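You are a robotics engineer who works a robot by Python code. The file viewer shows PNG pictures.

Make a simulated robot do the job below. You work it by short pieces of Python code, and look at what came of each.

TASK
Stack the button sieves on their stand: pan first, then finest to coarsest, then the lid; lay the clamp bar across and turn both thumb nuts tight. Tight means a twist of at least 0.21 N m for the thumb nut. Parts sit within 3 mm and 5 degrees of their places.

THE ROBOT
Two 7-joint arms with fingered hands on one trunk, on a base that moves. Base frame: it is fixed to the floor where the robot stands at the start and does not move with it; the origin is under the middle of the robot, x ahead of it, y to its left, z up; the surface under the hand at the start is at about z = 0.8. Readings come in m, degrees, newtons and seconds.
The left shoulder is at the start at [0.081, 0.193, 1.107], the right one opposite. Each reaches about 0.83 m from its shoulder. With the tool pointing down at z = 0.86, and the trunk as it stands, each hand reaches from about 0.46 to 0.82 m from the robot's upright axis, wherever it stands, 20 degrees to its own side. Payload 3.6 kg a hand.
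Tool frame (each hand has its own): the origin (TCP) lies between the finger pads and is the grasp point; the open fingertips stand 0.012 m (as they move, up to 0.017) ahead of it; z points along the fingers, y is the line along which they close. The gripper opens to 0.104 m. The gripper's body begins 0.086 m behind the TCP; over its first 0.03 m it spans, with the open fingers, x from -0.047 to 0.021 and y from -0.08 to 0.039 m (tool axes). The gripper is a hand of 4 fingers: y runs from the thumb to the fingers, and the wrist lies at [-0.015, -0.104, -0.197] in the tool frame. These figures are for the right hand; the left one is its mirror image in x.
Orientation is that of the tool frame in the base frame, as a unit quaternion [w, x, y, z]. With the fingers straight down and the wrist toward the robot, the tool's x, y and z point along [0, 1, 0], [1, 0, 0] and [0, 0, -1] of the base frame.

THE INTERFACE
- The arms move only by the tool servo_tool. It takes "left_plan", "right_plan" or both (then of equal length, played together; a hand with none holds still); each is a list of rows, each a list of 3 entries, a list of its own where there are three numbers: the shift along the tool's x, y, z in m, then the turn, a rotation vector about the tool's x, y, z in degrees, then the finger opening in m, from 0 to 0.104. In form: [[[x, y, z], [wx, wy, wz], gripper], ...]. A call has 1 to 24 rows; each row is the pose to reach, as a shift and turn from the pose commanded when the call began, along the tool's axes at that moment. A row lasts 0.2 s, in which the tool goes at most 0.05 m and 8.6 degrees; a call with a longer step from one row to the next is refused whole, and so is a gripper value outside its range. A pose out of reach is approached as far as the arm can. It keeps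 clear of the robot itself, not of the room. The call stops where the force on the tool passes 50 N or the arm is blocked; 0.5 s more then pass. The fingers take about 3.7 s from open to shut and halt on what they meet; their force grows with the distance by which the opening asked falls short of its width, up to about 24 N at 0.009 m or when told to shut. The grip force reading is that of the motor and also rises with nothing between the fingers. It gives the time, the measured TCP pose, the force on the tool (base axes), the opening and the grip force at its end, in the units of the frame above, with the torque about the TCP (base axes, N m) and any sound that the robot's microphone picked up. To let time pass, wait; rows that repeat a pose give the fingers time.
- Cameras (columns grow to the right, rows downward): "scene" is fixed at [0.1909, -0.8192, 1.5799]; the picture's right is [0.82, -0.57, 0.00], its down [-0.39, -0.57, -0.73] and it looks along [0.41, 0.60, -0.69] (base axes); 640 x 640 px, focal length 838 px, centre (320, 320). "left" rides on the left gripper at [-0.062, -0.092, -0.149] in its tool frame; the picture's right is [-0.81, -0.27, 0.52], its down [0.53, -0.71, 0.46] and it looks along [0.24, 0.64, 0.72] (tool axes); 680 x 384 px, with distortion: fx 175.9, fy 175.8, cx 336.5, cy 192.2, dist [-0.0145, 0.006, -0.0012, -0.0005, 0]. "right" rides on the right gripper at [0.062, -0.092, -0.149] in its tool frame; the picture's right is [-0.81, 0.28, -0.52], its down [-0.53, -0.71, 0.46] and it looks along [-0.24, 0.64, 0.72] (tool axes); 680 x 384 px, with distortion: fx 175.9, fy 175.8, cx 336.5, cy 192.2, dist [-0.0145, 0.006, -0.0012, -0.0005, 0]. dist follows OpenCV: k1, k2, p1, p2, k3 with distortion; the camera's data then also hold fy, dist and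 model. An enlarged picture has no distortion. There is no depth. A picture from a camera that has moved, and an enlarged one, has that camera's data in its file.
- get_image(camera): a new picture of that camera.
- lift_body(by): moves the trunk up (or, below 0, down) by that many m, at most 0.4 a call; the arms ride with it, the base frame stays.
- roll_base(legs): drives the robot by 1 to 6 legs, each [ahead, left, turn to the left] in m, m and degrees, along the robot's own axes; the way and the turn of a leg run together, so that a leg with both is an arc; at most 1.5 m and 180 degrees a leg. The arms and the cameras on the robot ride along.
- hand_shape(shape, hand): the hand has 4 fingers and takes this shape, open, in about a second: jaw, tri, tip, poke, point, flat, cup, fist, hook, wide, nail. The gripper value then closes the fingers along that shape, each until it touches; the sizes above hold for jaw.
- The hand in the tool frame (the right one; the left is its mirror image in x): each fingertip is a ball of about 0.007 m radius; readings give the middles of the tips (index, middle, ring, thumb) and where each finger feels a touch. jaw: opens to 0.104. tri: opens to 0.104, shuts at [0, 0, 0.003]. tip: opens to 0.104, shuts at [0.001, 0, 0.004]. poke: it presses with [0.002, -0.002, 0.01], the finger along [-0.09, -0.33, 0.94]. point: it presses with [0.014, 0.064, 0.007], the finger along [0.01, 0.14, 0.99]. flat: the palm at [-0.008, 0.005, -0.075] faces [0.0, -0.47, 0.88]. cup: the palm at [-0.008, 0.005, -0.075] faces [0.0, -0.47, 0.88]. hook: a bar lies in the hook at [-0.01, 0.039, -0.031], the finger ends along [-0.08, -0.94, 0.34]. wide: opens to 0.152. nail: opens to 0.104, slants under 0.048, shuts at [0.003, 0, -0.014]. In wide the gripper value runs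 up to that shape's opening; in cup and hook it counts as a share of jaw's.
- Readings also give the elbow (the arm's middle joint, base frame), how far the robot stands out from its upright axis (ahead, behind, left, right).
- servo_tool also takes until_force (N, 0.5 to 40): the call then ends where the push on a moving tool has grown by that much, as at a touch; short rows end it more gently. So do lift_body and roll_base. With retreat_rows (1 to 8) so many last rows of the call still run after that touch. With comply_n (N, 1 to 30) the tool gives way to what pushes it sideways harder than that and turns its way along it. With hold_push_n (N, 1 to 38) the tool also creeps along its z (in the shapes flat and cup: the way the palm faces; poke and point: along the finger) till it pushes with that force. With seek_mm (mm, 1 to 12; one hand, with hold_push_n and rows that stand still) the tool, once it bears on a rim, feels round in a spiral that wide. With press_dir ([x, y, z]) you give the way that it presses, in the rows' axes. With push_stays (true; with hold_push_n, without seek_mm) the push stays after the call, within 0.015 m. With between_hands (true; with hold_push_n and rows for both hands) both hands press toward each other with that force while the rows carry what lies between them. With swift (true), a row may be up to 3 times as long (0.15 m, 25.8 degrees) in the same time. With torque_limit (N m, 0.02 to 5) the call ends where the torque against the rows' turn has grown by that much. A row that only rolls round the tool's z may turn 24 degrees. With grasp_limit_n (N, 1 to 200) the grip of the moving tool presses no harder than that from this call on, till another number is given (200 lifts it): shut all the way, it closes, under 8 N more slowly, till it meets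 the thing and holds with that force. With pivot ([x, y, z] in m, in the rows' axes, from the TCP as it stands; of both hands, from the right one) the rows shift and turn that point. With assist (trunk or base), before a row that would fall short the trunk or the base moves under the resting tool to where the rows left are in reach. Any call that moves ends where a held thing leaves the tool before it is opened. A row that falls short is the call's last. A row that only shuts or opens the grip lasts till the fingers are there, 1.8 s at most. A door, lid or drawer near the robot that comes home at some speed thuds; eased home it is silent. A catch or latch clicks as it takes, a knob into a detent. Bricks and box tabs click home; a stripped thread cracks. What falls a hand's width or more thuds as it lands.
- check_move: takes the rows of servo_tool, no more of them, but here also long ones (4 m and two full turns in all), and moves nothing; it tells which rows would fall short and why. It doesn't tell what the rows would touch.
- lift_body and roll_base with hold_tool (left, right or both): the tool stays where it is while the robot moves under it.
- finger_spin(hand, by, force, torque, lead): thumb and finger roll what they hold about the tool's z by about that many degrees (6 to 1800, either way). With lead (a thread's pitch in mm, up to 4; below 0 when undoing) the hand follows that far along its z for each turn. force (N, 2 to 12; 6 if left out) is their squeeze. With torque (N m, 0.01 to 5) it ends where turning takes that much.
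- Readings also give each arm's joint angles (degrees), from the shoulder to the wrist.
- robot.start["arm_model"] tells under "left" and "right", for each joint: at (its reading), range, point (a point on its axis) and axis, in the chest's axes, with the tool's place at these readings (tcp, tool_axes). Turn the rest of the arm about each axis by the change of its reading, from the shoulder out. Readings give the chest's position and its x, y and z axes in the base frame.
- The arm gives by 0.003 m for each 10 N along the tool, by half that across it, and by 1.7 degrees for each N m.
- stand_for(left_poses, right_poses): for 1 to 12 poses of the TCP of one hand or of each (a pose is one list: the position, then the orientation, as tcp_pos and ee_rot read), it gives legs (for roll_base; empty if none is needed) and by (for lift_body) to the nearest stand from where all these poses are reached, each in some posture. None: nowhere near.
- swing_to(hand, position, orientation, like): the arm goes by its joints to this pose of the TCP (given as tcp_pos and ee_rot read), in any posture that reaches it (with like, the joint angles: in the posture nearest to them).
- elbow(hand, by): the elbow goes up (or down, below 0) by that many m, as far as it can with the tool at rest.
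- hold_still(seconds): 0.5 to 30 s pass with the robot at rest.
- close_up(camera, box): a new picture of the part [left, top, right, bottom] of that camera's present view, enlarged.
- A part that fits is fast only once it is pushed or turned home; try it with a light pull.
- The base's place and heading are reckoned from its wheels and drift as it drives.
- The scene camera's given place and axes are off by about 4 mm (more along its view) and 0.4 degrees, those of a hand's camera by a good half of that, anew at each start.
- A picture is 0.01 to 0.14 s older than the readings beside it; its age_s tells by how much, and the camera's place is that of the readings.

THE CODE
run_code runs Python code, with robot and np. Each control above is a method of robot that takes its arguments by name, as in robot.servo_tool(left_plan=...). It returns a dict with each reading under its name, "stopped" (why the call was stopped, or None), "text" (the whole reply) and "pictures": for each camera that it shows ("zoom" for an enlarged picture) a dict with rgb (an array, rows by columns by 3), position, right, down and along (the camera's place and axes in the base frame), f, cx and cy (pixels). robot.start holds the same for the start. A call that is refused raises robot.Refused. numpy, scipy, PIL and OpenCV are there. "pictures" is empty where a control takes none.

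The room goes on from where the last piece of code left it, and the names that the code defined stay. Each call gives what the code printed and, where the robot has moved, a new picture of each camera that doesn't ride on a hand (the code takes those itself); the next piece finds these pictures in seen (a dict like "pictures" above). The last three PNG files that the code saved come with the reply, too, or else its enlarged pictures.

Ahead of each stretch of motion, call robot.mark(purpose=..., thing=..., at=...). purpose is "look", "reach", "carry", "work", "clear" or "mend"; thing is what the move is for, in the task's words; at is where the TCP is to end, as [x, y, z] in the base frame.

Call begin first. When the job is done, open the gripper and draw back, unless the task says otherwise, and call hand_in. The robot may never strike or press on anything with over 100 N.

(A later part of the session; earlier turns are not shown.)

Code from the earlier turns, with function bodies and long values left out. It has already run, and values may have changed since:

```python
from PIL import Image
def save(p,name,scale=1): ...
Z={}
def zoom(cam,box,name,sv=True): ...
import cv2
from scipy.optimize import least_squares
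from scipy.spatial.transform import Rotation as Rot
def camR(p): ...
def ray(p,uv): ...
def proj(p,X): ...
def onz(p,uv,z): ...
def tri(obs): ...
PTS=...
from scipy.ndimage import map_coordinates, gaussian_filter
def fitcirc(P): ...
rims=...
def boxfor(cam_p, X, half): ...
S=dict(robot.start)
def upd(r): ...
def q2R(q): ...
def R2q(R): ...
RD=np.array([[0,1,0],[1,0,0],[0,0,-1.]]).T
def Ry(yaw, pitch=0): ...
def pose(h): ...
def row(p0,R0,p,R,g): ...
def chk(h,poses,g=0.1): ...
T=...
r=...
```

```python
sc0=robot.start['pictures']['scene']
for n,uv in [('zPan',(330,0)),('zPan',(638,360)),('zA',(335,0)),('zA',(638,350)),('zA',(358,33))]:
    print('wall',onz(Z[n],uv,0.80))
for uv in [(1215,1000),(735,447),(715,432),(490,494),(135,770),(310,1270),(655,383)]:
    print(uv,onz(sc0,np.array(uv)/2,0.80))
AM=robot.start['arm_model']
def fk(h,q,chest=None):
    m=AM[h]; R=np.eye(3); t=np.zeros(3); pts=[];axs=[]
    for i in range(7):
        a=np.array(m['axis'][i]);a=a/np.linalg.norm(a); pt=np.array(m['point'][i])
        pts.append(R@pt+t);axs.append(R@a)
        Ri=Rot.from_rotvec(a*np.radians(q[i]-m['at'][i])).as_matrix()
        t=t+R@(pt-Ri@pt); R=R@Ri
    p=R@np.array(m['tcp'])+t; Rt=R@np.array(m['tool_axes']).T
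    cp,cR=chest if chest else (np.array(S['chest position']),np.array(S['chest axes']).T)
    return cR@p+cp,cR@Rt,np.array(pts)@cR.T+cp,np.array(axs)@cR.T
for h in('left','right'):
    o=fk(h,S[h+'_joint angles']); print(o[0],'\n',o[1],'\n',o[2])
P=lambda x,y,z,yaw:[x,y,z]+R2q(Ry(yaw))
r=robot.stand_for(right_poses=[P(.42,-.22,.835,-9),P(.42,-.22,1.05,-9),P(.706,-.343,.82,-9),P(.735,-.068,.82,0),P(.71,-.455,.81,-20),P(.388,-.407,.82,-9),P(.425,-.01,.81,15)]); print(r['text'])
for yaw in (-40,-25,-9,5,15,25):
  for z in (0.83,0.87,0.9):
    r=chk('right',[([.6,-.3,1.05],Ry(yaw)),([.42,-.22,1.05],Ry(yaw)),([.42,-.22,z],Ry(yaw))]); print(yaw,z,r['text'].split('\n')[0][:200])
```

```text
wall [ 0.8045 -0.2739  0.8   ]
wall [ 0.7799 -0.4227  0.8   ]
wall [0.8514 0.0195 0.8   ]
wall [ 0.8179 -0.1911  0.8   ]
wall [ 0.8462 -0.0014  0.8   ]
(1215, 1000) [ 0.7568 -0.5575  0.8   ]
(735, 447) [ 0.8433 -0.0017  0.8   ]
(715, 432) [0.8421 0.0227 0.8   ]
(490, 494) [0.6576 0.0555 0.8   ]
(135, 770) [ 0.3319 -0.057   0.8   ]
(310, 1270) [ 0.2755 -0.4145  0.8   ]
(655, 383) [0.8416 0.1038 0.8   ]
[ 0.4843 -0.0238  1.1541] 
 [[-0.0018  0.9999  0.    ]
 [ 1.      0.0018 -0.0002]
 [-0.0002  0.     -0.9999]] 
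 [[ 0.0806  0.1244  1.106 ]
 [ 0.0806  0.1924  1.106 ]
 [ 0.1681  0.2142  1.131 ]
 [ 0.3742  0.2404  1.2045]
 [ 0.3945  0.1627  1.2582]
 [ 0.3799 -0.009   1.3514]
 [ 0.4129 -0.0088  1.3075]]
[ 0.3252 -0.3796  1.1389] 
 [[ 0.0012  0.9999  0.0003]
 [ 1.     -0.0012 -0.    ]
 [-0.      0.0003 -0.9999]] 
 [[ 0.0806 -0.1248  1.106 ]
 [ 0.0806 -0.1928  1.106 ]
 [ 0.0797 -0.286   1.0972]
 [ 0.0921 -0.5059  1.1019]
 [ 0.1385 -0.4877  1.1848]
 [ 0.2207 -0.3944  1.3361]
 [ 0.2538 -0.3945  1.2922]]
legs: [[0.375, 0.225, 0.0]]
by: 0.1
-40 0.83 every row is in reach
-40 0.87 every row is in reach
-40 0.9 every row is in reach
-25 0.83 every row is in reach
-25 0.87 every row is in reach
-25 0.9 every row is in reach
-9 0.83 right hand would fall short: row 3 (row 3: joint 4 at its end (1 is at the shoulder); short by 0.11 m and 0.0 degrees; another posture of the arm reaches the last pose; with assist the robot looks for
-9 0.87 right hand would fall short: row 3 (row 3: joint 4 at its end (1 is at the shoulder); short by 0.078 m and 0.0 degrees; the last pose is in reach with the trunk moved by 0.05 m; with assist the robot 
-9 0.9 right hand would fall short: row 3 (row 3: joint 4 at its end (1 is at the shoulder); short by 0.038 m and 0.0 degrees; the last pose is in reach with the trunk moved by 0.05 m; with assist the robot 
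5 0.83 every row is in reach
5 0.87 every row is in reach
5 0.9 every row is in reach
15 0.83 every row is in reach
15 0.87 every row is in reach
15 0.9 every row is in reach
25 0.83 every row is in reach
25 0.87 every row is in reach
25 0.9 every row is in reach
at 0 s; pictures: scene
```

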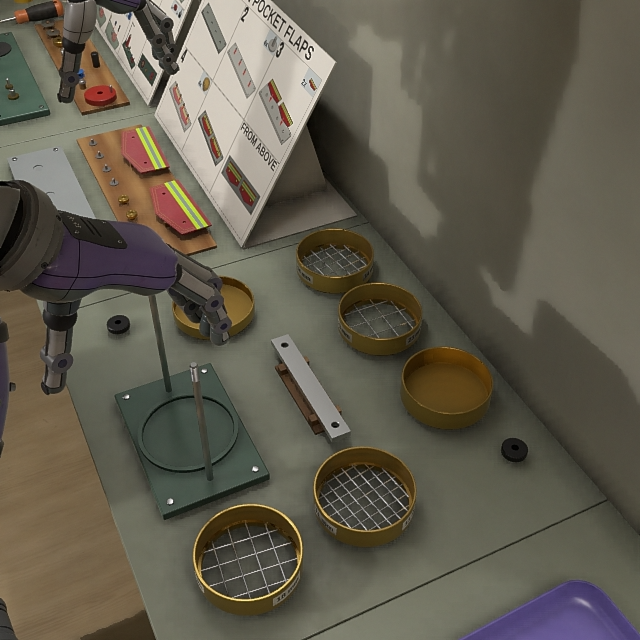

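```python
zoom('left',[350,100,530,210],'lFar'); zoom('right',[220,85,380,195],'rFar'); zoom('scene',[340,60,640,360],'zWall')
```

```text
at 0 s; pictures: lFar.png, rFar.png, zWall.png
```

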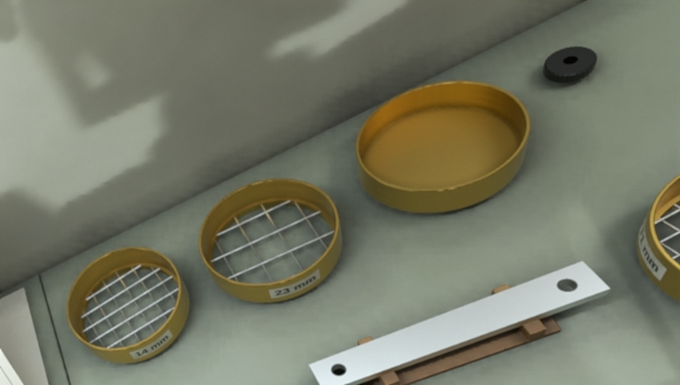

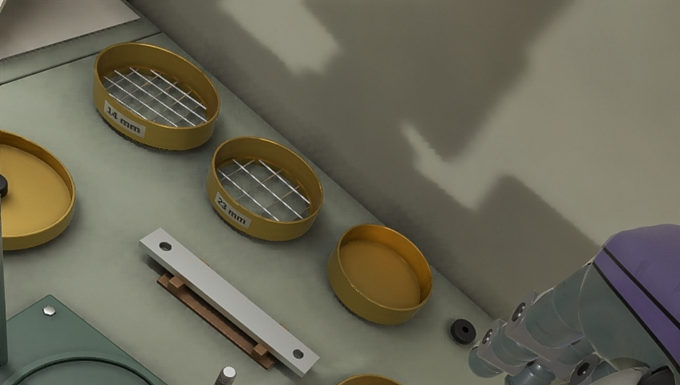

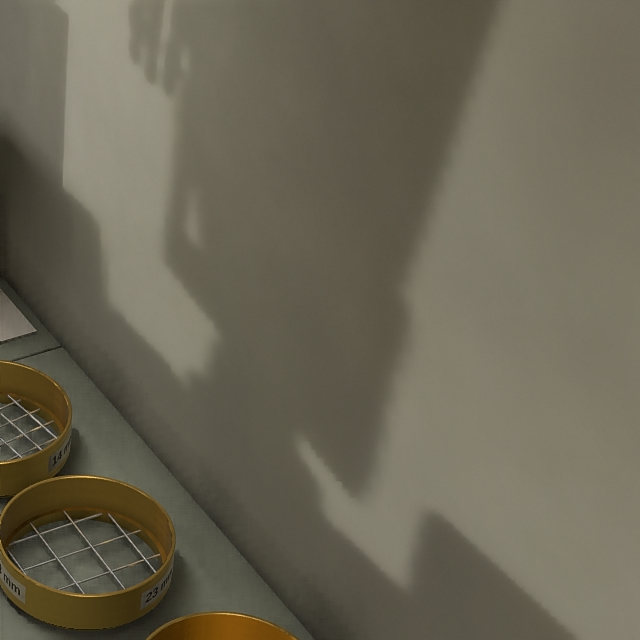

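```python
nrm=np.array([np.cos(np.radians(9)),-np.sin(np.radians(9)),0]); lat=np.array([np.sin(np.radians(9)),np.cos(np.radians(9)),0])
for o in ([('zWall',(299,437)),('rFar',(403,124)),('lFar',(268,57))],[('zWall',(195,379)),('rFar',(322,73)),('lFar',(165,130))],[('zWall',(428,509)),('rFar',(505,174))],[('zWall',(196,235)),('lFar',(95,72))]):
    X,e=tri(o); print(X,e,X@nrm)
from scipy.optimize import minimize
def grads(p,s):
    key='_g%.1f'%s
    if key not in p:
        im=cv2.cvtColor(np.asarray(p['rgb']).astype(np.uint8),cv2.COLOR_RGB2LAB).astype(float)
        gx=np.stack([gaussian_filter(im[...,c],s,order=(0,1)) for c in range(3)]); gy=np.stack([gaussian_filter(im[...,c],s,order=(1,0)) for c in range(3)])
        p[key]=(gx*s,gy*s)
    return p[key]
def circ(c,r,axis=(0,0,1),n=180,a0=0,a1=360):
    axis=np.array(axis,float);axis/=np.linalg.norm(axis); u=np.cross([0,1,0],axis);u/=np.linalg.norm(u);v=np.cross(axis,u)
    a=np.radians(np.linspace(a0,a1,n,endpoint=False)); return np.array(c)+r*(np.outer(np.cos(a),u)+np.outer(np.sin(a),v))
def escore(p,X,s,pc=None):
    uv=proj(pc or p,X); t=np.gradient(uv,axis=0); t/=np.linalg.norm(t,axis=1)[:,None]+1e-9
    gx,gy=grads(p,s); co=[uv[:,1]-0.5,uv[:,0]-0.5]
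    g=np.sqrt(sum((map_coordinates(gx[c],co,order=1)*t[:,1]-map_coordinates(gy[c],co,order=1)*t[:,0])**2 for c in range(3)))
    return np.mean(np.sqrt(g+0.3))
def overlay(p,curves,name,pc=None,scale=2):
    im=cv2.resize(np.asarray(p['rgb']).astype(np.uint8),None,fx=scale,fy=scale,interpolation=cv2.INTER_CUBIC)
    cols=[(255,0,0),(0,255,255),(255,0,255),(0,0,255),(0,255,0),(255,255,255)]
    for i,X in enumerate(curves):
        for u,v in proj(pc or p,X)*scale:
            if abs(u)<1e4 and abs(v)<1e4: cv2.circle(im,(int(u),int(v)),1,cols[i%6],-1)
    Image.fromarray(im).save(name)
def fitrim(p,c,r,w=0.002,pc=None,free_r=True,ss=(3,1.5,1.0)):
    x=np.array([c[0],c[1],r])*1000
    for s in ss:
        f=lambda x:-(escore(p,circ([x[0]/1e3,x[1]/1e3,c[2]],(x[2]/1e3 if free_r else r)),s,pc)+escore(p,circ([x[0]/1e3,x[1]/1e3,c[2]],(x[2]/1e3 if free_r else r)-w),s,pc))
        res=minimize(f,x,method='Nelder-Mead',options=dict(initial_simplex=np.vstack([x,x+np.eye(3)*0.5*s]),xatol=0.01,fatol=1e-4)); x=res.x
    return np.array([x[0]/1e3,x[1]/1e3,c[2]]),x[2]/1e3,-res.fun
for w in (0.0015,0.002,0.0025):
    print(w,fitrim(Z['zB'],[0.3884,-0.4055,0.835],0.0547,w))
c,r,_=fitrim(Z['zB'],[0.3884,-0.4055,0.835],0.0547,0.002)
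overlay(Z['zB'],[circ(c,r),circ(c,r-0.002),circ(c-[0,0,0.03],r),circ(c-[0,0,0.028],r-0.002)],'o1.png')
c,r,_=fitrim(Z['zA'],[0.7143,-0.199,0.835],0.055,0.002);print(c,r)
overlay(Z['zA'],[circ(c,r),circ(c,r-0.002),circ(c-[0,0,0.03],r),circ(c-[0,0,0.028],r-0.002),circ(c-[0,0,0.036],r-0.003)],'o2.png')
```

```text
[ 0.8069 -0.2756  0.9159] [np.float64(4.0), np.float64(5.5), np.float64(2.7)] 0.8400932064589507
[ 0.8131 -0.1817  0.9014] [np.float64(3.9), np.float64(5.5), np.float64(5.1)] 0.8315210292937244
[ 0.7829 -0.3897  0.9575] [np.float64(3.1), np.float64(3.1)] 0.8342185389140964
[ 0.8272 -0.15    0.9862] [np.float64(3.1), np.float64(3.1)] 0.8405282587950336
0.0015 (array([ 0.3883, -0.4055,  0.835 ]), np.float64(0.05455047576105504), np.float64(12.432534154235734))
0.002 (array([ 0.388 , -0.4055,  0.835 ]), np.float64(0.05474416612440791), np.float64(11.196917089958998))
0.0025 (array([ 0.388 , -0.4059,  0.835 ]), np.float64(0.05506825288216472), np.float64(9.339698194182265))
[ 0.7143 -0.1988  0.835 ] 0.0549726099870722
at 0 s; pictures: o1.png, o2.png
```

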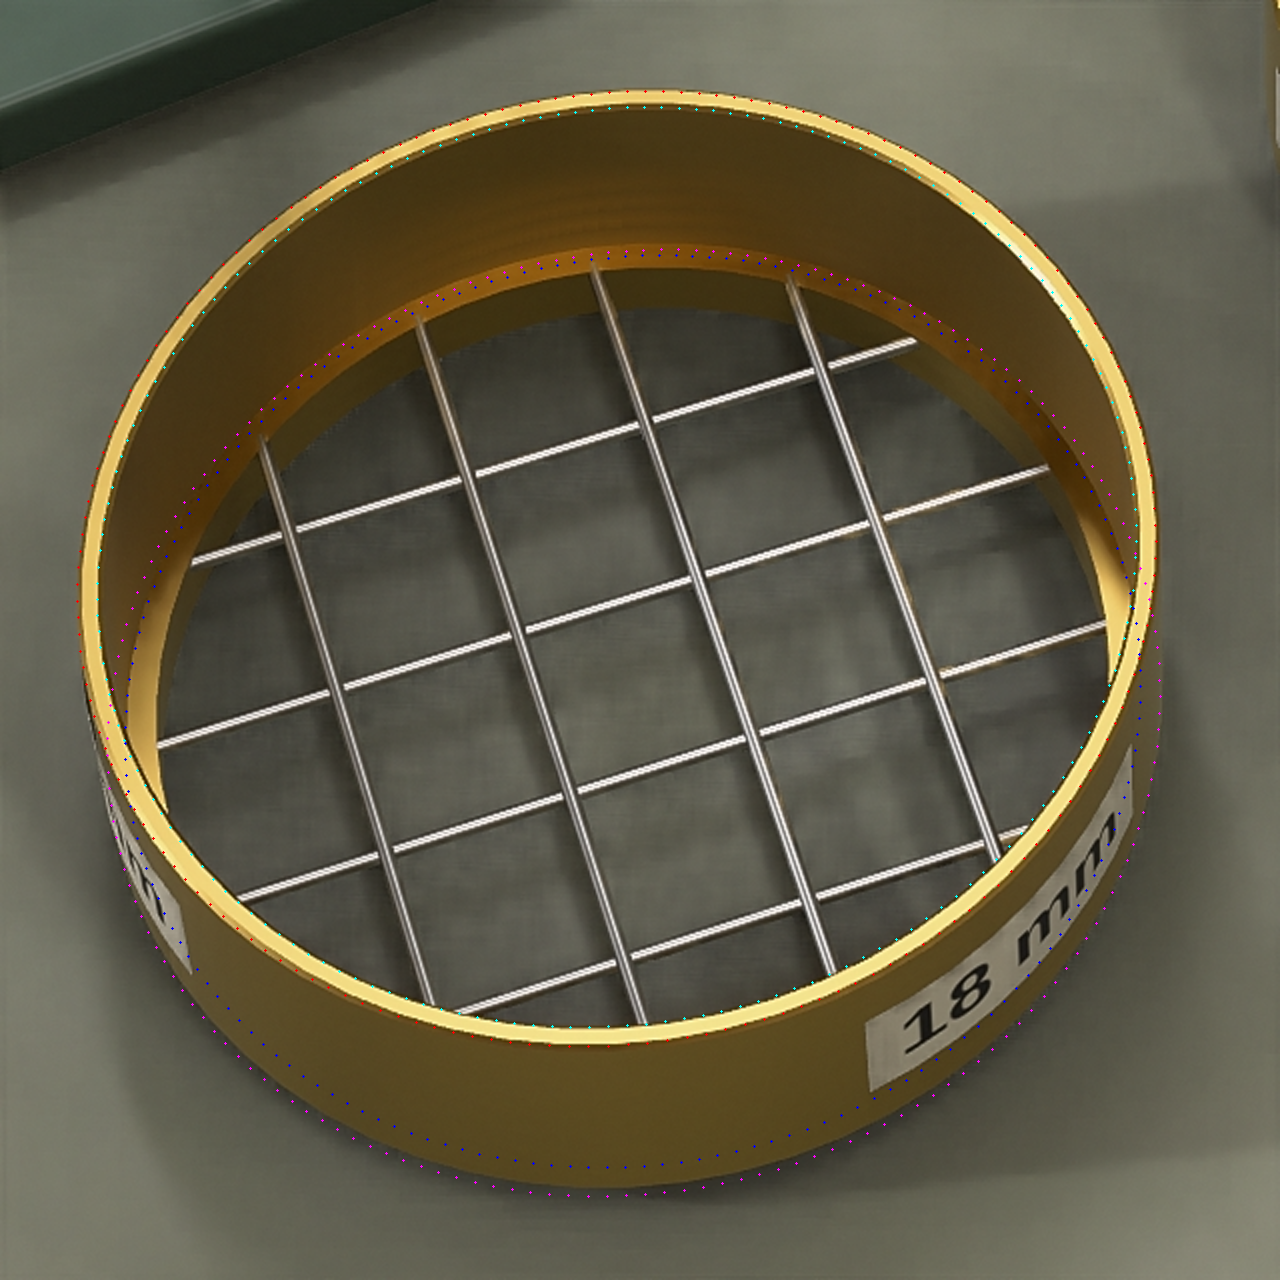

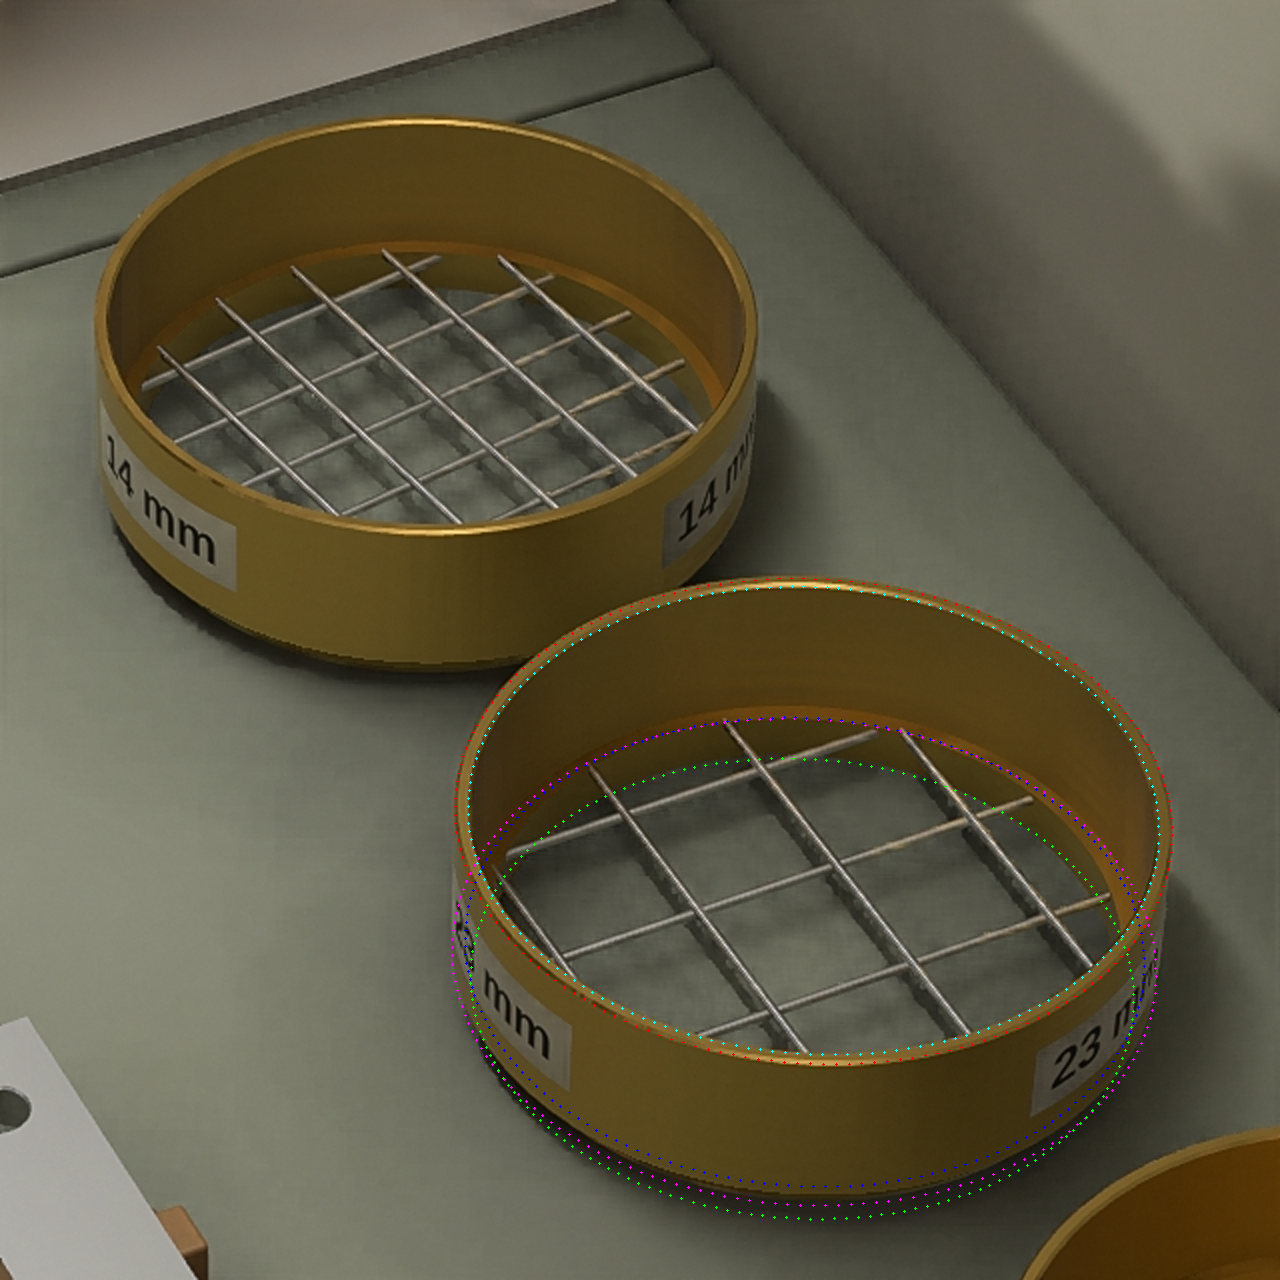

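```python
CAM={'scene':np.zeros(6),'left':np.zeros(6),'right':np.zeros(6)}
for n,p in Z.items(): p['cam']={'z':'scene','l':'left','r':'right'}[n[0]]
def zoom(cam,box,name,sv=True):
    r=robot.close_up(camera=cam,box=[float(b) for b in box]); p=r['pictures']['zoom']; p['cam']=cam; Z[name]=p
    if sv: save(p,name+'.png')
    return p
def cor(p,d=None):
    d=CAM[p['cam']] if d is None else d
    R=camR(p); R2=R@Rot.from_rotvec(d[3:]).as_matrix()
    q={k:p[k] for k in('f','cx','cy','fy') if k in p}; q.update(position=np.array(p['position'])+R@d[:3],right=R2[:,0],down=R2[:,1],along=R2[:,2]); return q
OBS=[]
for k,o in PTS.items():
    if k=='knob': continue
    for n,uv in o: OBS.append((k,n,np.array(uv,float)+0.3,0.8))
OBS.append(('nutR','lFar',np.array([570.7,60.2]),0.8))
init={'s18':(0.388,-0.4055),'s11':(0.530,-0.411),'s14':(0.735,-0.067),'s23':(0.714,-0.199),'pan':(0.706,-0.342),'lid':(0.55,-0.0506),'ring':(0.418,-0.219)}
views={'s18':['zB'],'s11':['zC','rStand'],'s14':['zA','lFar','rFar'],'s23':['zA','lFar','rFar'],'pan':['zPan','lFar','rFar'],'lid':['lLid','rLid','zLid'],'ring':['zStand','lStand','rStand']}
def findrim(p,c,r,w,pc=None,rng=0.008,step=0.001,s=1.5,free_r=True):
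    best=max(((escore(p,circ([c[0]+a,c[1]+b,c[2]],r,n=90),s,pc)+escore(p,circ([c[0]+a,c[1]+b,c[2]],r-w,n=90),s,pc),a,b) for a in np.arange(-rng,rng+1e-6,step) for b in np.arange(-rng,rng+1e-6,step)))
    return fitrim(p,[c[0]+best[1],c[1]+best[2],c[2]],r,w,pc,free_r=free_r,ss=(1.5,0.8))
curves={}
for k,vs in views.items():
    z,r,w={'lid':(0.82,0.055,0.0015),'ring':(0.815,0.0587,0.005)}.get(k,(0.834,0.055,0.0015))
    for n in vs:
        c,rr,sc=findrim(Z[n],[*init[k],z],r,w); print(k,n,c,round(rr,5),round(sc,2))
        OBS.append((k,n,proj(Z[n],c)[0],0.6)); curves.setdefault(n,[]).append(circ(c,rr,n=60))
for n in('lFar','rFar','rStand'): overlay(Z[n],curves[n],'o_'+n+'.png')
```

```text
s18 zB [ 0.3885 -0.405   0.834 ] 0.05462 12.03
s11 zC [ 0.5307 -0.4106  0.834 ] 0.05459 9.67
s11 rStand [ 0.5281 -0.4134  0.834 ] 0.05295 7.53
s14 zA [ 0.7361 -0.0653  0.834 ] 0.05442 6.83
s14 lFar [ 0.7384 -0.0677  0.834 ] 0.05326 6.13
s14 rFar [ 0.7337 -0.073   0.834 ] 0.05348 6.19
s23 zA [ 0.7151 -0.198   0.834 ] 0.05441 6.53
s23 lFar [ 0.717  -0.1998  0.834 ] 0.05388 5.85
s23 rFar [ 0.7105 -0.204   0.834 ] 0.0525 6.07
pan zPan [ 0.707  -0.3412  0.834 ] 0.05442 5.44
pan lFar [ 0.7102 -0.3407  0.834 ] 0.05517 5.84
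pan rFar [ 0.702  -0.3462  0.834 ] 0.05502 5.93
lid lLid [ 0.5505 -0.0504  0.82  ] 0.05478 10.48
lid rLid [ 0.547  -0.0543  0.82  ] 0.05429 7.95
lid zLid [ 0.5489 -0.0454  0.82  ] 0.05486 5.34
ring zStand [ 0.4183 -0.2177  0.815 ] 0.05868 5.38
ring lStand [ 0.4206 -0.2213  0.815 ] 0.05825 5.54
ring rStand [ 0.4127 -0.225   0.815 ] 0.05848 5.43
at 0 s; pictures: o_lFar.png, o_rFar.png, o_rStand.png
```

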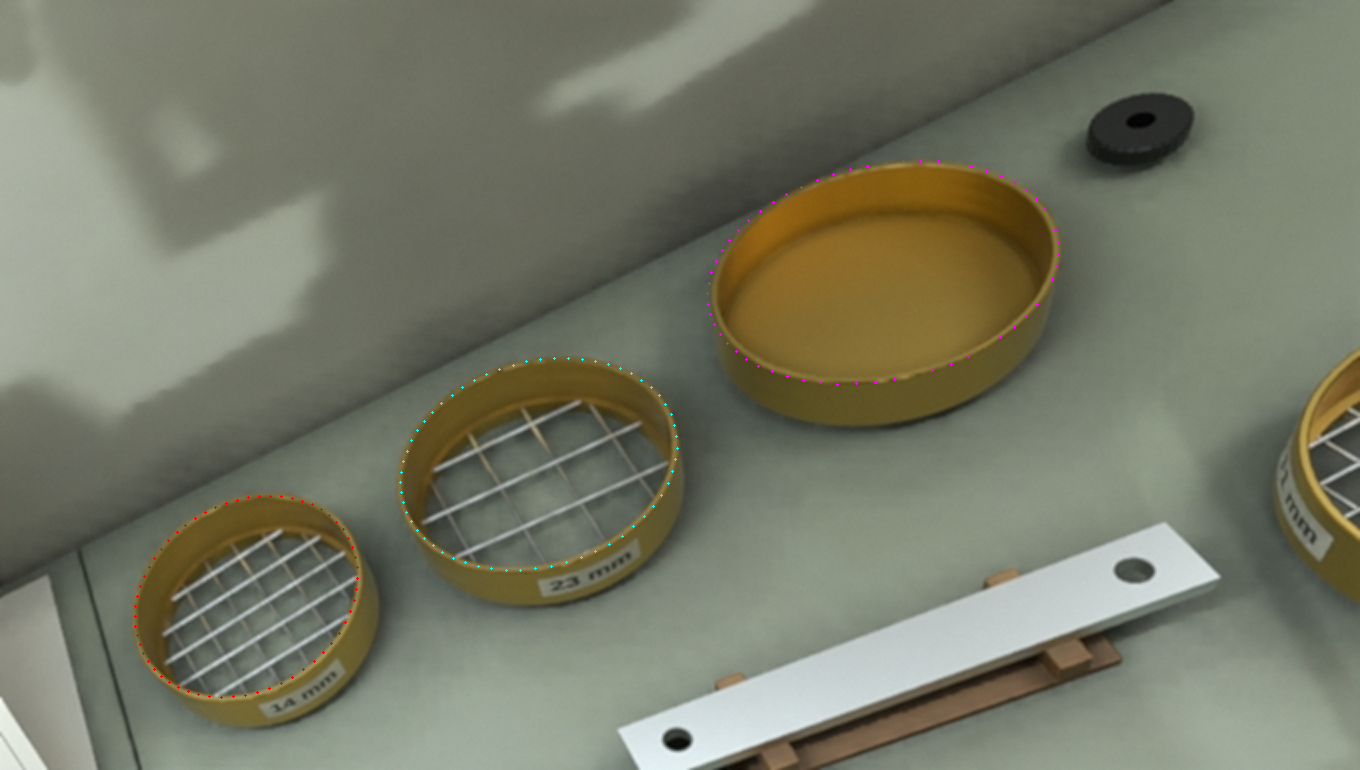

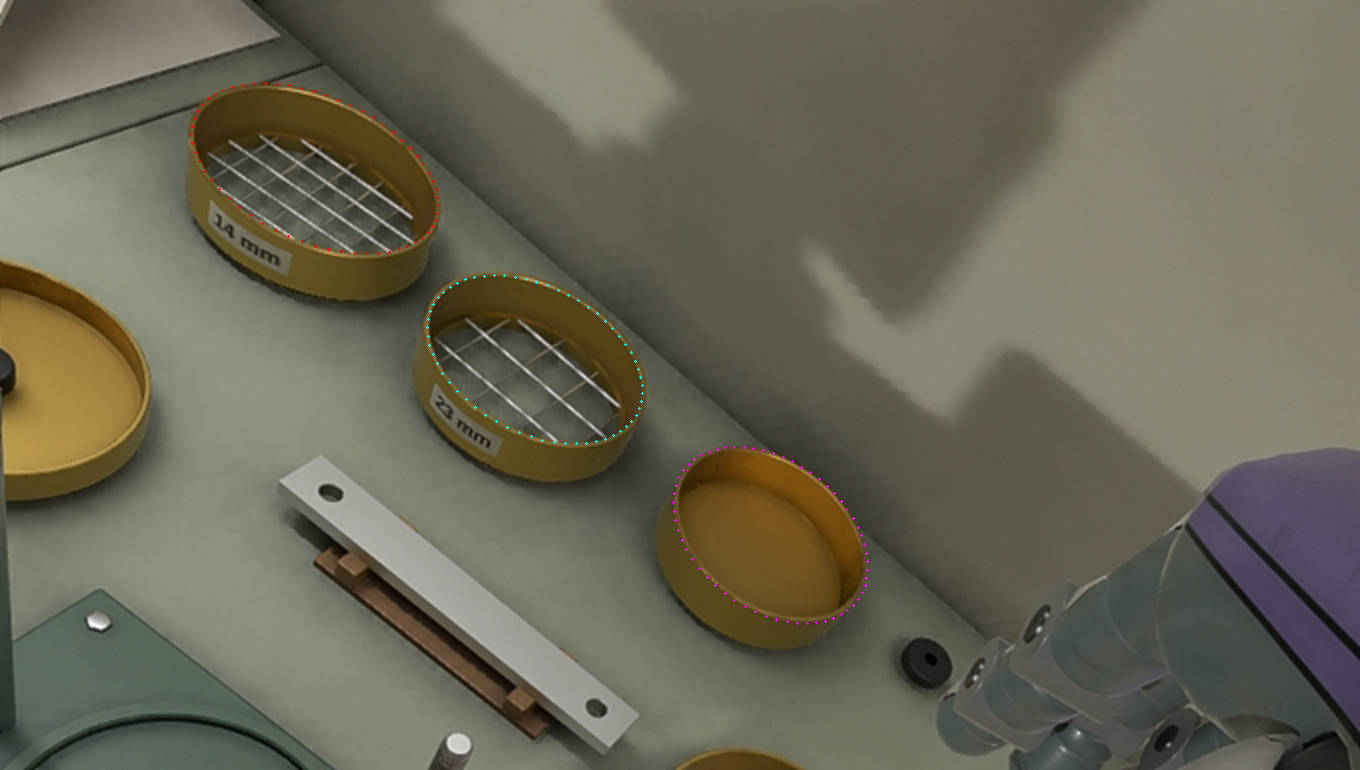

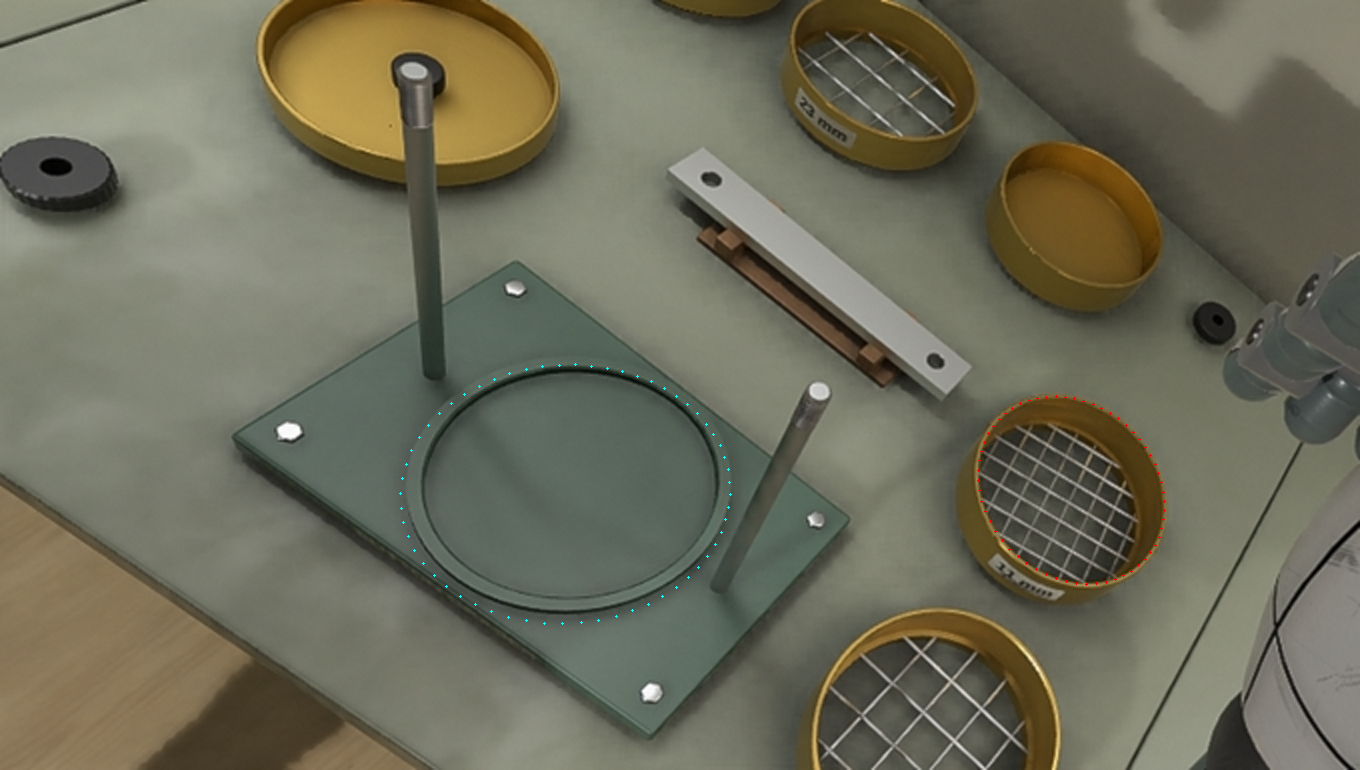

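```python
OBS=[o for o in OBS if not(o[0]=='ring' and o[1]=='rStand')]
OBS=[(a,b,c,(1.2 if b in('lFar','rFar') or (b=='rStand' and a=='s11') else d)) for a,b,c,d in OBS]
W={k:tri(o)[0] for k,o in PTS.items() if k!='knob'}
for k in init: W[k]=np.array([*init[k],{'lid':0.82,'ring':0.815}.get(k,0.834)])
SAMEZ=[['s18','s11','s14','s23','pan'],['bolt_nl','bolt_fl','bolt_fr','bolt_nr'],['rodR_top','rodL_top'],['holeL','holeR'],['nutL','nutR']]
FIX={} # known points: name->(xyz,sigma)
def ba(verbose=True):
    keys=[k for k in W if any(o[0]==k for o in OBS)]; cams=['scene','left','right']
    x0=np.r_[np.concatenate([CAM[c] for c in cams]),np.concatenate([W[k] for k in keys])]
    def un(x): return {c:x[6*i:6*i+6] for i,c in enumerate(cams)},{k:x[18+3*i:21+3*i] for i,k in enumerate(keys)}
    def res(x):
        C,Pn=un(x); r=[]
        for k,n,uv,s in OBS:
            p=Z[n]; dist=np.linalg.norm(W[k]-p['position']); s2=np.hypot(s,p['f']*(0.0001 if p['cam']=='scene' else 0.00025)/dist)
            r+=list((proj(cor(p,C[p['cam']]),Pn[k])[0]-uv)/s2)
        r+=list(C['scene'][:3]/np.array([0.0025,0.0025,0.004]))+list(C['scene'][3:]/np.radians(0.25))
        for c in('left','right'): r+=list(C[c][:3]/0.0016)+list(C[c][3:]/np.radians(0.16))
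        for g in SAMEZ:
            for k in g[1:]: r.append((Pn[k][2]-Pn[g[0]][2])/0.0002)
        m=sum(Pn[k] for k in SAMEZ[1])/4
        r+=list((m-Pn['ring'])[:2]/0.0003)+list((m-(Pn['rodR_top']+Pn['rodL_top'])/2)[:2]/0.0003)
        for k,(X,s) in FIX.items(): r+=list((Pn[k]-X)/s)
        return np.array(r)
    o=least_squares(res,x0,loss='soft_l1',f_scale=2,x_scale=1e-3)
    C,Pn=un(o.x); CAM.update(C); W.update(Pn)
    cov=np.linalg.inv(o.jac.T@o.jac); sd=np.sqrt(np.diag(cov))
    if verbose:
        for c in cams: print(c,C[c][:3]*1000,np.degrees(C[c][3:]))
        for i,k in enumerate(keys): print(k,W[k],(sd[18+3*i:21+3*i]*1000).round(1))
        rr=res(o.x)
        for i,ob in enumerate(OBS):
            if np.abs(rr[2*i:2*i+2]).max()>2: print('res',ob[0],ob[1],rr[2*i:2*i+2].round(1))
ba()
print(np.linalg.norm(W['rodL_top']-W['rodR_top']),np.linalg.norm(W['holeL']-W['holeR']))
```

```text
scene [-0.7133 -0.5855 -0.7933] [-0.2281  0.2116 -0.0425]
left [0.2538 0.1347 0.5974] [-0.0671  0.1749  0.1278]
right [ 0.3722 -0.0279 -0.2124] [ 0.2429 -0.045  -0.1097]
bolt_nl [ 0.3825 -0.1317  0.8095] [1.3 1.5 2.9]
bolt_fl [ 0.4818 -0.1475  0.8095] [1.5 1.5 3. ]
bolt_fr [ 0.4557 -0.3124  0.8095] [1.5 1.3 2.9]
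bolt_nr [ 0.3565 -0.2965  0.8095] [1.3 1.3 2.9]
rodR_top [ 0.4079 -0.2938  0.9924] [1.3 1.2 2. ]
rodL_top [ 0.4301 -0.1503  0.9925] [1.3 1.4 2. ]
holeL [ 0.5843 -0.1746  0.8192] [1.9 1.5 3. ]
holeR [ 0.5617 -0.3178  0.8192] [1.8 1.4 3. ]
nutL [ 0.4299 -0.0043  0.809 ] [1.5 2.2 3.2]
nutR [ 0.7178 -0.456   0.809 ] [2.6 1.8 3.2]
s18 [ 0.3898 -0.4071  0.8298] [1.3 1.5 3.1]
s11 [ 0.5326 -0.4131  0.8298] [1.7 1.5 3.1]
s14 [ 0.7385 -0.0684  0.8298] [2.7 1.9 3.1]
s23 [ 0.7175 -0.2009  0.8298] [2.5 1.6 3.1]
pan [ 0.7097 -0.3439  0.8297] [2.5 1.5 3.1]
lid [ 0.5495 -0.051   0.8183] [1.9 1.8 3.2]
ring [ 0.419  -0.222   0.8132] [1.4 1.3 2.9]
0.1451439351798567 0.14495515927299824
at 0 s; pictures: none, as the robot has not moved
```

```python
from scipy.spatial.transform import Slerp
CMD={h:pose(h) for h in('left','right')}; GAP={'left':0.104,'right':0.104}
def dense(pts,blend):
    pts=[np.array(p,float) for p in pts]; out=[pts[0]]
    for i in range(1,len(pts)-1):
        a,b,c=pts[i-1],pts[i],pts[i+1]; la,lc=np.linalg.norm(a-b),np.linalg.norm(c-b)
        da=min(blend,la*(0.9 if i==1 else 0.5)); dc=min(blend,lc*(0.9 if i==len(pts)-2 else 0.5))
        A=b+(a-b)/la*da; C=b+(c-b)/lc*dc
        out+=[(1-t)**2*A+2*t*(1-t)*b+t*t*C for t in np.linspace(0,1,15)]
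    out.append(pts[-1]); out=np.array(out); s=np.r_[0,np.cumsum(np.linalg.norm(np.diff(out,axis=0),axis=1))]
    return out,s
def ease(n):
    v=np.array([min(1,(i+0.8)/2.6,(n-i-0.4)/2.8) for i in range(n)]); return np.cumsum(v)/v.sum()
def mkpath(h,wps,R1=None,g=None,step=0.045,blend=0.06,rot=(0,1),gw=(0,1),rstep=8.0,nmin=2):
    p0,R0=CMD[h]; R1=R0 if R1 is None else R1; g0=GAP[h]; g=g0 if g is None else g
    D,s=dense([p0]+list(wps),blend); L=max(s[-1],1e-9); rv=Rot.from_matrix(R0.T@R1).as_rotvec()
    for n in range(nmin,100):
        u=ease(n); ur=np.clip((u-rot[0])/(rot[1]-rot[0]),0,1)
        if np.diff(np.r_[0,u]).max()*L<=step and np.diff(np.r_[0,ur]).max()*np.degrees(np.linalg.norm(rv))<=rstep: break
    ug=np.clip((u-gw[0])/(gw[1]-gw[0]),0,1)
    return [(np.array([np.interp(a*L,s,D[:,j]) for j in range(3)]),R0@Rot.from_rotvec(rv*b).as_matrix(),g0+(g-g0)*c) for a,b,c in zip(u,ur,ug)]
def rows(h,path):
    p0,R0=CMD[h]; return [row(p0,R0,p,R,g) for p,R,g in path]
def show(h,r=None):
    r=r or S; p,R=pose(h)
    print('t',r.get('t'),'stopped:',r.get('stopped'),'| tcp',p,'err mm',((p-CMD[h][0])*1000).round(1),'rot err',Rot.from_matrix(R@CMD[h][1].T).as_rotvec(degrees=True).round(2),'F',r.get(h+'_contact_force'),'T',r.get(h+'_torque'),'gap',r.get(h+'_finger_gap'),'grip',r.get(h+'_grip_force'))
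    print('   elbow',r.get(h+'_elbow'),'q',r.get(h+'_joint angles'),'chest',r.get('chest position'))
    ex={k:v for k,v in r.items() if k not in robot.start}
    if ex: print('   ',ex)
def run(h,path,check=True,quiet=False,**kw):
    rw=rows(h,path); assert len(rw)<=24,len(rw)
    if check:
        t=robot.check_move(**{h+'_plan':rw})['text']
        if not t.startswith('every row'): raise Exception(t)
    r=upd(robot.servo_tool(**{h+'_plan':rw},**kw)); GAP[h]=path[-1][2]
    CMD[h]=(path[-1][0],path[-1][1])
    if not quiet: show(h,r)
    if r['stopped'] or 'hold_push_n' in kw or 'comply_n' in kw: CMD[h]=(pose(h)[0],pose(h)[1] if 'comply_n' in kw or 'torque_limit' in kw else CMD[h][1])
    return r
def test(h,path): print(len(path),'rows:',robot.check_move(**{h+'_plan':rows(h,path)})['text'])
def mark(p,t,at): robot.mark(purpose=p,thing=t,at=[round(float(v),4) for v in at])
Rg=Ry(-40)
gp=W['pan']+Rg@np.array([0.003,0,0]); gp[2]=0.823
hov=gp+np.array([0,0,0.05])-nrm*0.006
pth=mkpath('right',[hov+np.array([0,0,0.09])-nrm*0.06,hov],Rg,0.104,blend=0.1,rot=(0,0.8))
test('right',pth)
mark('reach','pan',gp)
r=upd(robot.hand_shape(shape='wide',hand='right')); GAP['right']=0.152; show('right',r); print(S['right_fingertips'])
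pth=mkpath('right',[hov+np.array([0,0,0.11])-nrm*0.06,hov],Rg,0.124,blend=0.1,rot=(0,0.8),gw=(0,0.6))
print(np.array([p for p,_,_ in pth]))
```

```text
13 rows: every row is in reach
right fingertips at the last pose, as now bent (base frame): [[0.755, -0.373, 0.872], [0.745, -0.386, 0.87], [0.734, -0.399, 0.874], [0.662, -0.302, 0.873]]
t 0.9 stopped: None | tcp [ 0.3241 -0.3793  1.1383] err mm [0. 0. 0.] rot err [0. 0. 0.] F [-0.6, 0.1, 0.6] T [-0.02, 0.0, 0.01] gap 0.1472 grip 0.0
   elbow [0.0895, -0.5044, 1.1018] q [26.5, 84.6, 66.0, 123.4, 99.7, -111.4, 30.8] chest [0.0637, -0.0002, 1.1167]
[[0.0061, 0.0822, -0.0129], [-0.0105, 0.0799, -0.0114], [-0.0285, 0.0789, -0.0134], [-0.0009, -0.083, -0.013]]
[[ 0.3364 -0.3775  1.1324]
 [ 0.364  -0.3734  1.1191]
 [ 0.404  -0.3674  1.0998]
 [ 0.4439 -0.3615  1.0806]
 [ 0.4838 -0.3555  1.0613]
 [ 0.5237 -0.3496  1.0421]
 [ 0.5636 -0.3436  1.0227]
 [ 0.6017 -0.339   0.9999]
 [ 0.6362 -0.3365  0.9716]
 [ 0.6659 -0.3363  0.9382]
 [ 0.6889 -0.3381  0.9038]
 [ 0.7012 -0.3399  0.8814]
 [ 0.7057 -0.3407  0.873 ]]
at 1 s; pictures: scene
```

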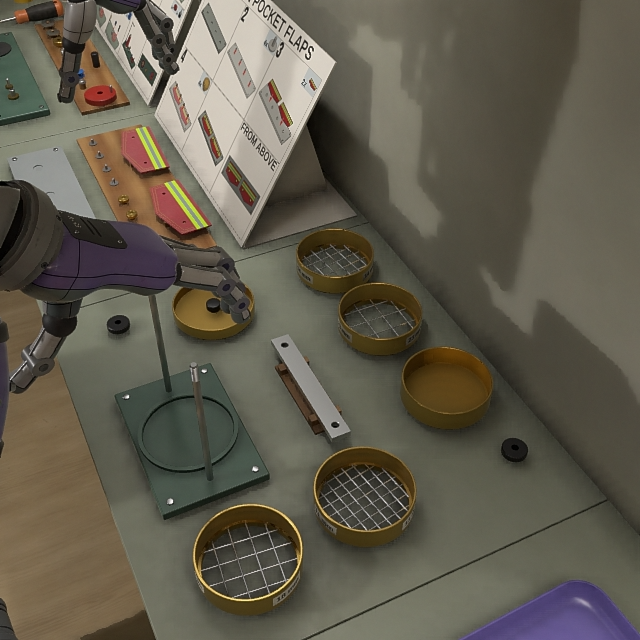

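```python
hov=gp+np.array([0,0,0.075])-nrm*0.008
pth=mkpath('right',[hov+np.array([0,0,0.11])-nrm*0.07,hov],Rg,0.124,blend=0.1,rot=(0,0.8),gw=(0,0.6))
r=run('right',pth); print(S['right_fingertips'])
def snap(cam,name,scale=2):
    p=robot.get_image(camera=cam)['pictures'][cam]; p['cam']=cam; Z[name]=p
    if scale: save(p,name+'.png',scale)
    return p
snap('right','r1'); snap('left','l1')
```

```text
t 4.0 stopped: None | tcp [ 0.7036 -0.3403  0.9007] err mm [-0.1  0.   2.7] rot err [0.21 0.1  0.16] F [0.0, -0.2, 0.1] T [-0.01, 0.03, 0.01] gap 0.1228 grip 0.1
   elbow [0.3426, -0.3587, 1.1619] q [-42.0, 143.9, 56.4, 63.3, 76.1, -60.3, 74.8] chest [0.0636, 0.0006, 1.1165]
    {"right joints allow a turn about the tool's z of": [10.0, -80.0]}
[[0.0069, 0.0696, -0.0028], [-0.0106, 0.068, -0.0018], [-0.027, 0.0703, -0.0061], [0.0, -0.0698, -0.0037]]
at 4 s; pictures: scene, r1.png, l1.png
```

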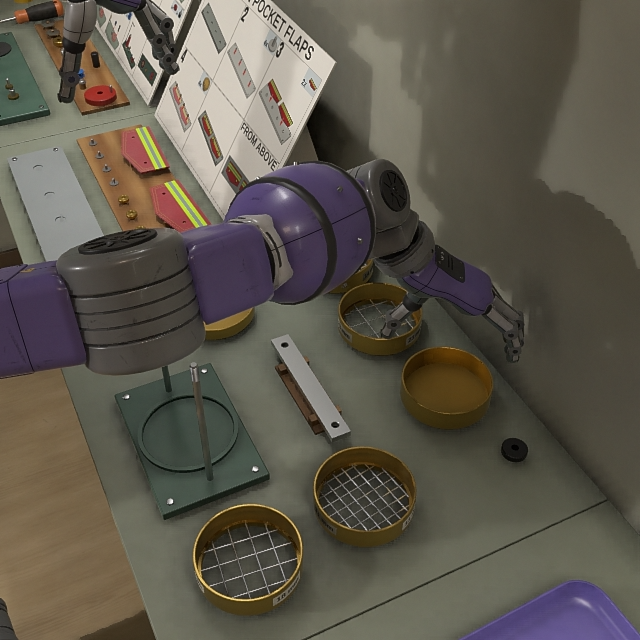

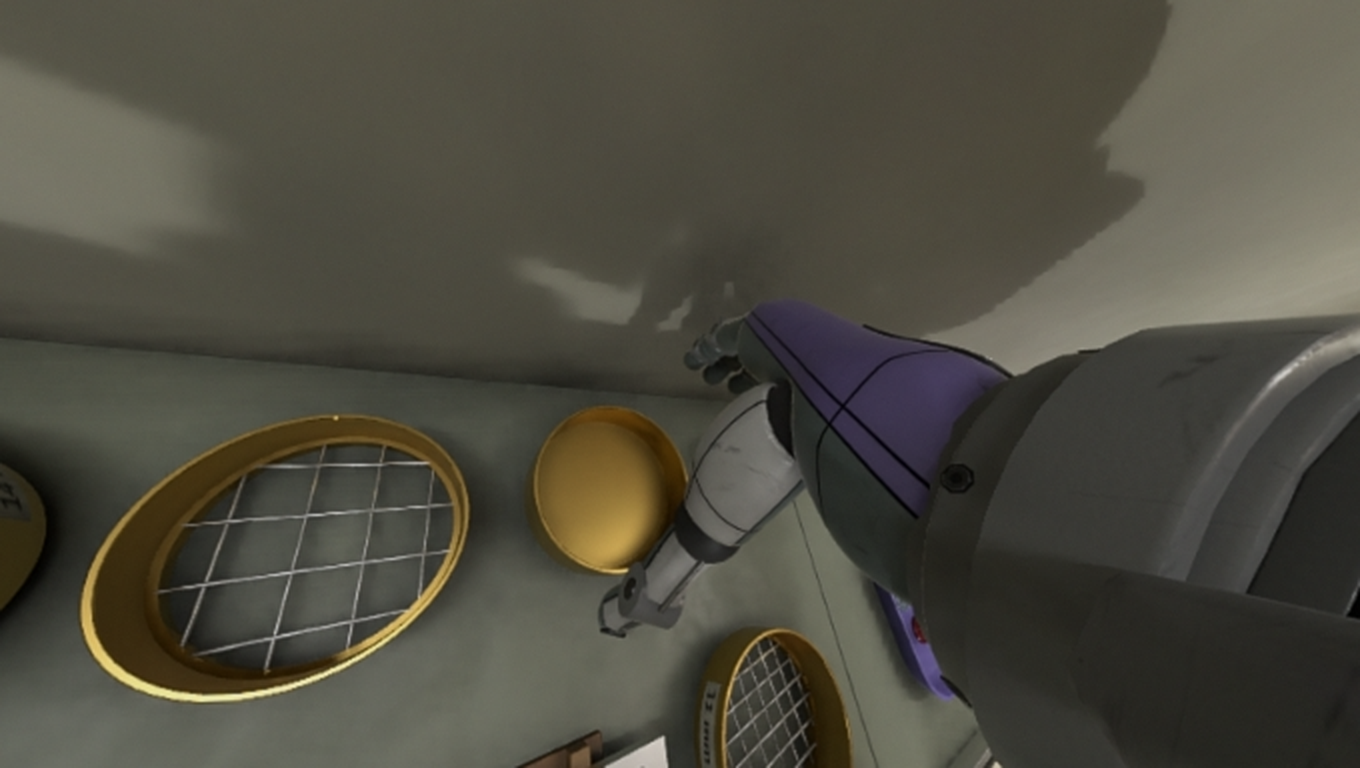

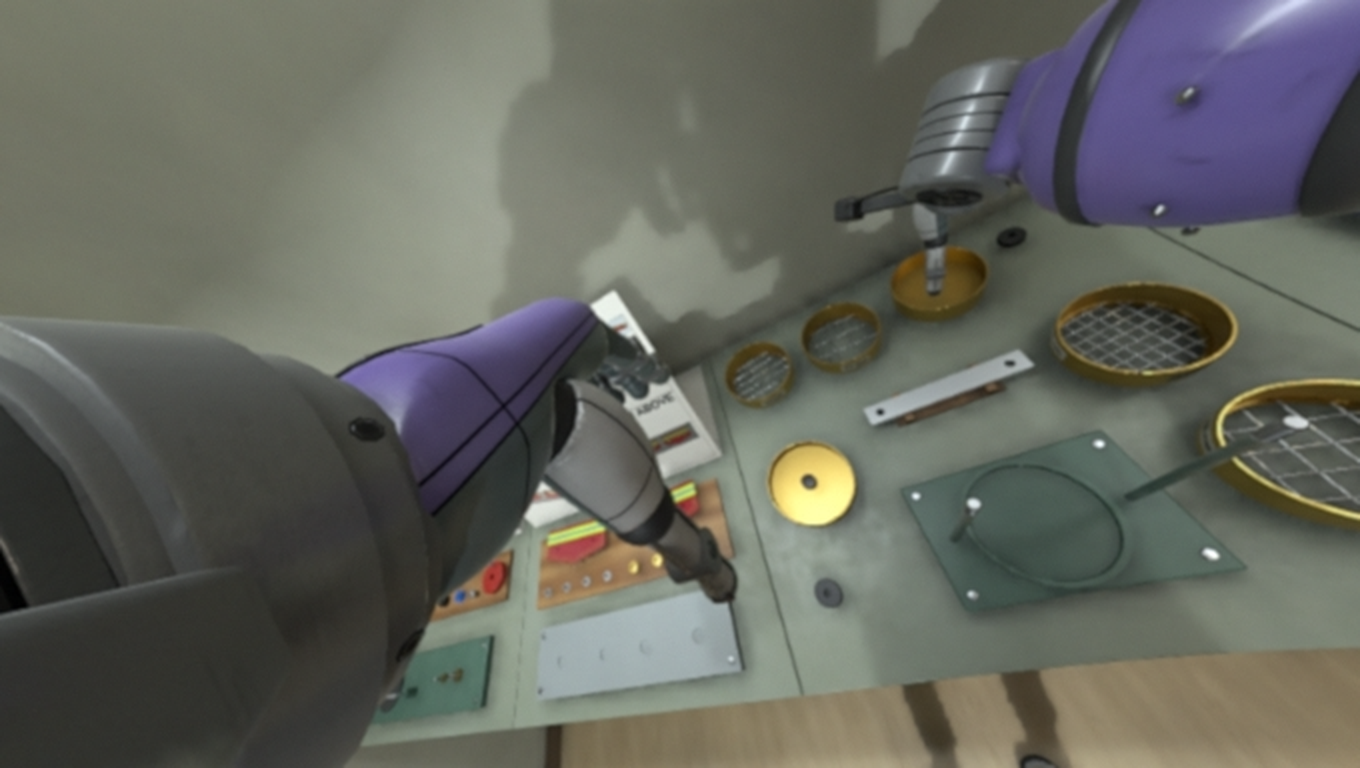

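```python
r=robot.get_image(camera='right'); print(r['text'][:1500]); print(r['pictures']['right']['position'],Z['r1']['position'])
p,R=pose('right'); print(R.T@(Z['r1']['position']-p)); 
R00=q2R(robot.start['right_ee_rot']); print(R00.T@(Z['rStand']['position']-robot.start['right_tcp_pos']))
zoom('right',[30,195,250,360],'r1a',0); zoom('right',[250,195,360,295],'r1b',0); zoom('right',[335,305,440,384],'r1c',0)
for k,n in(('s23','r1a'),('pan','r1b')):
    c,rr,sc=findrim(Z[n],W[k],0.055,0.0015,pc=cor(Z[n]),rng=0.005,step=0.0007); print(k,c,rr,sc,(c-W[k])*1000)
    overlay(Z[n],[circ(c,rr,n=90),circ(c,rr-0.0015,n=90)],'o_'+n+'.png',pc=cor(Z[n]))
zoom('scene',[370,250,540,420],'zTips',0)
tips=np.array(S['right_fingertips'])@R.T+p
pc=cor(Z['zTips'])
overlay(Z['zTips'],[circ(t,0.007,axis=t-pc['position'],n=30) for t in tips],'o3.png',pc=pc)
```

```text
taken
[ 0.6746 -0.2343  1.0481] [ 0.6746 -0.2343  1.0481]
[ 0.0631 -0.0907 -0.147 ]
[ 0.0622 -0.0898 -0.1489]
s23 [ 0.7157 -0.1998  0.8298] 0.05513049236567886 11.110126106902747 [-1.826   1.0933  0.    ]
pan [ 0.7079 -0.3434  0.8297] 0.05493682534338525 6.885645229537619 [-1.7905  0.5167  0.    ]
at 4 s; pictures: o_r1a.png, o_r1b.png, o3.png
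```

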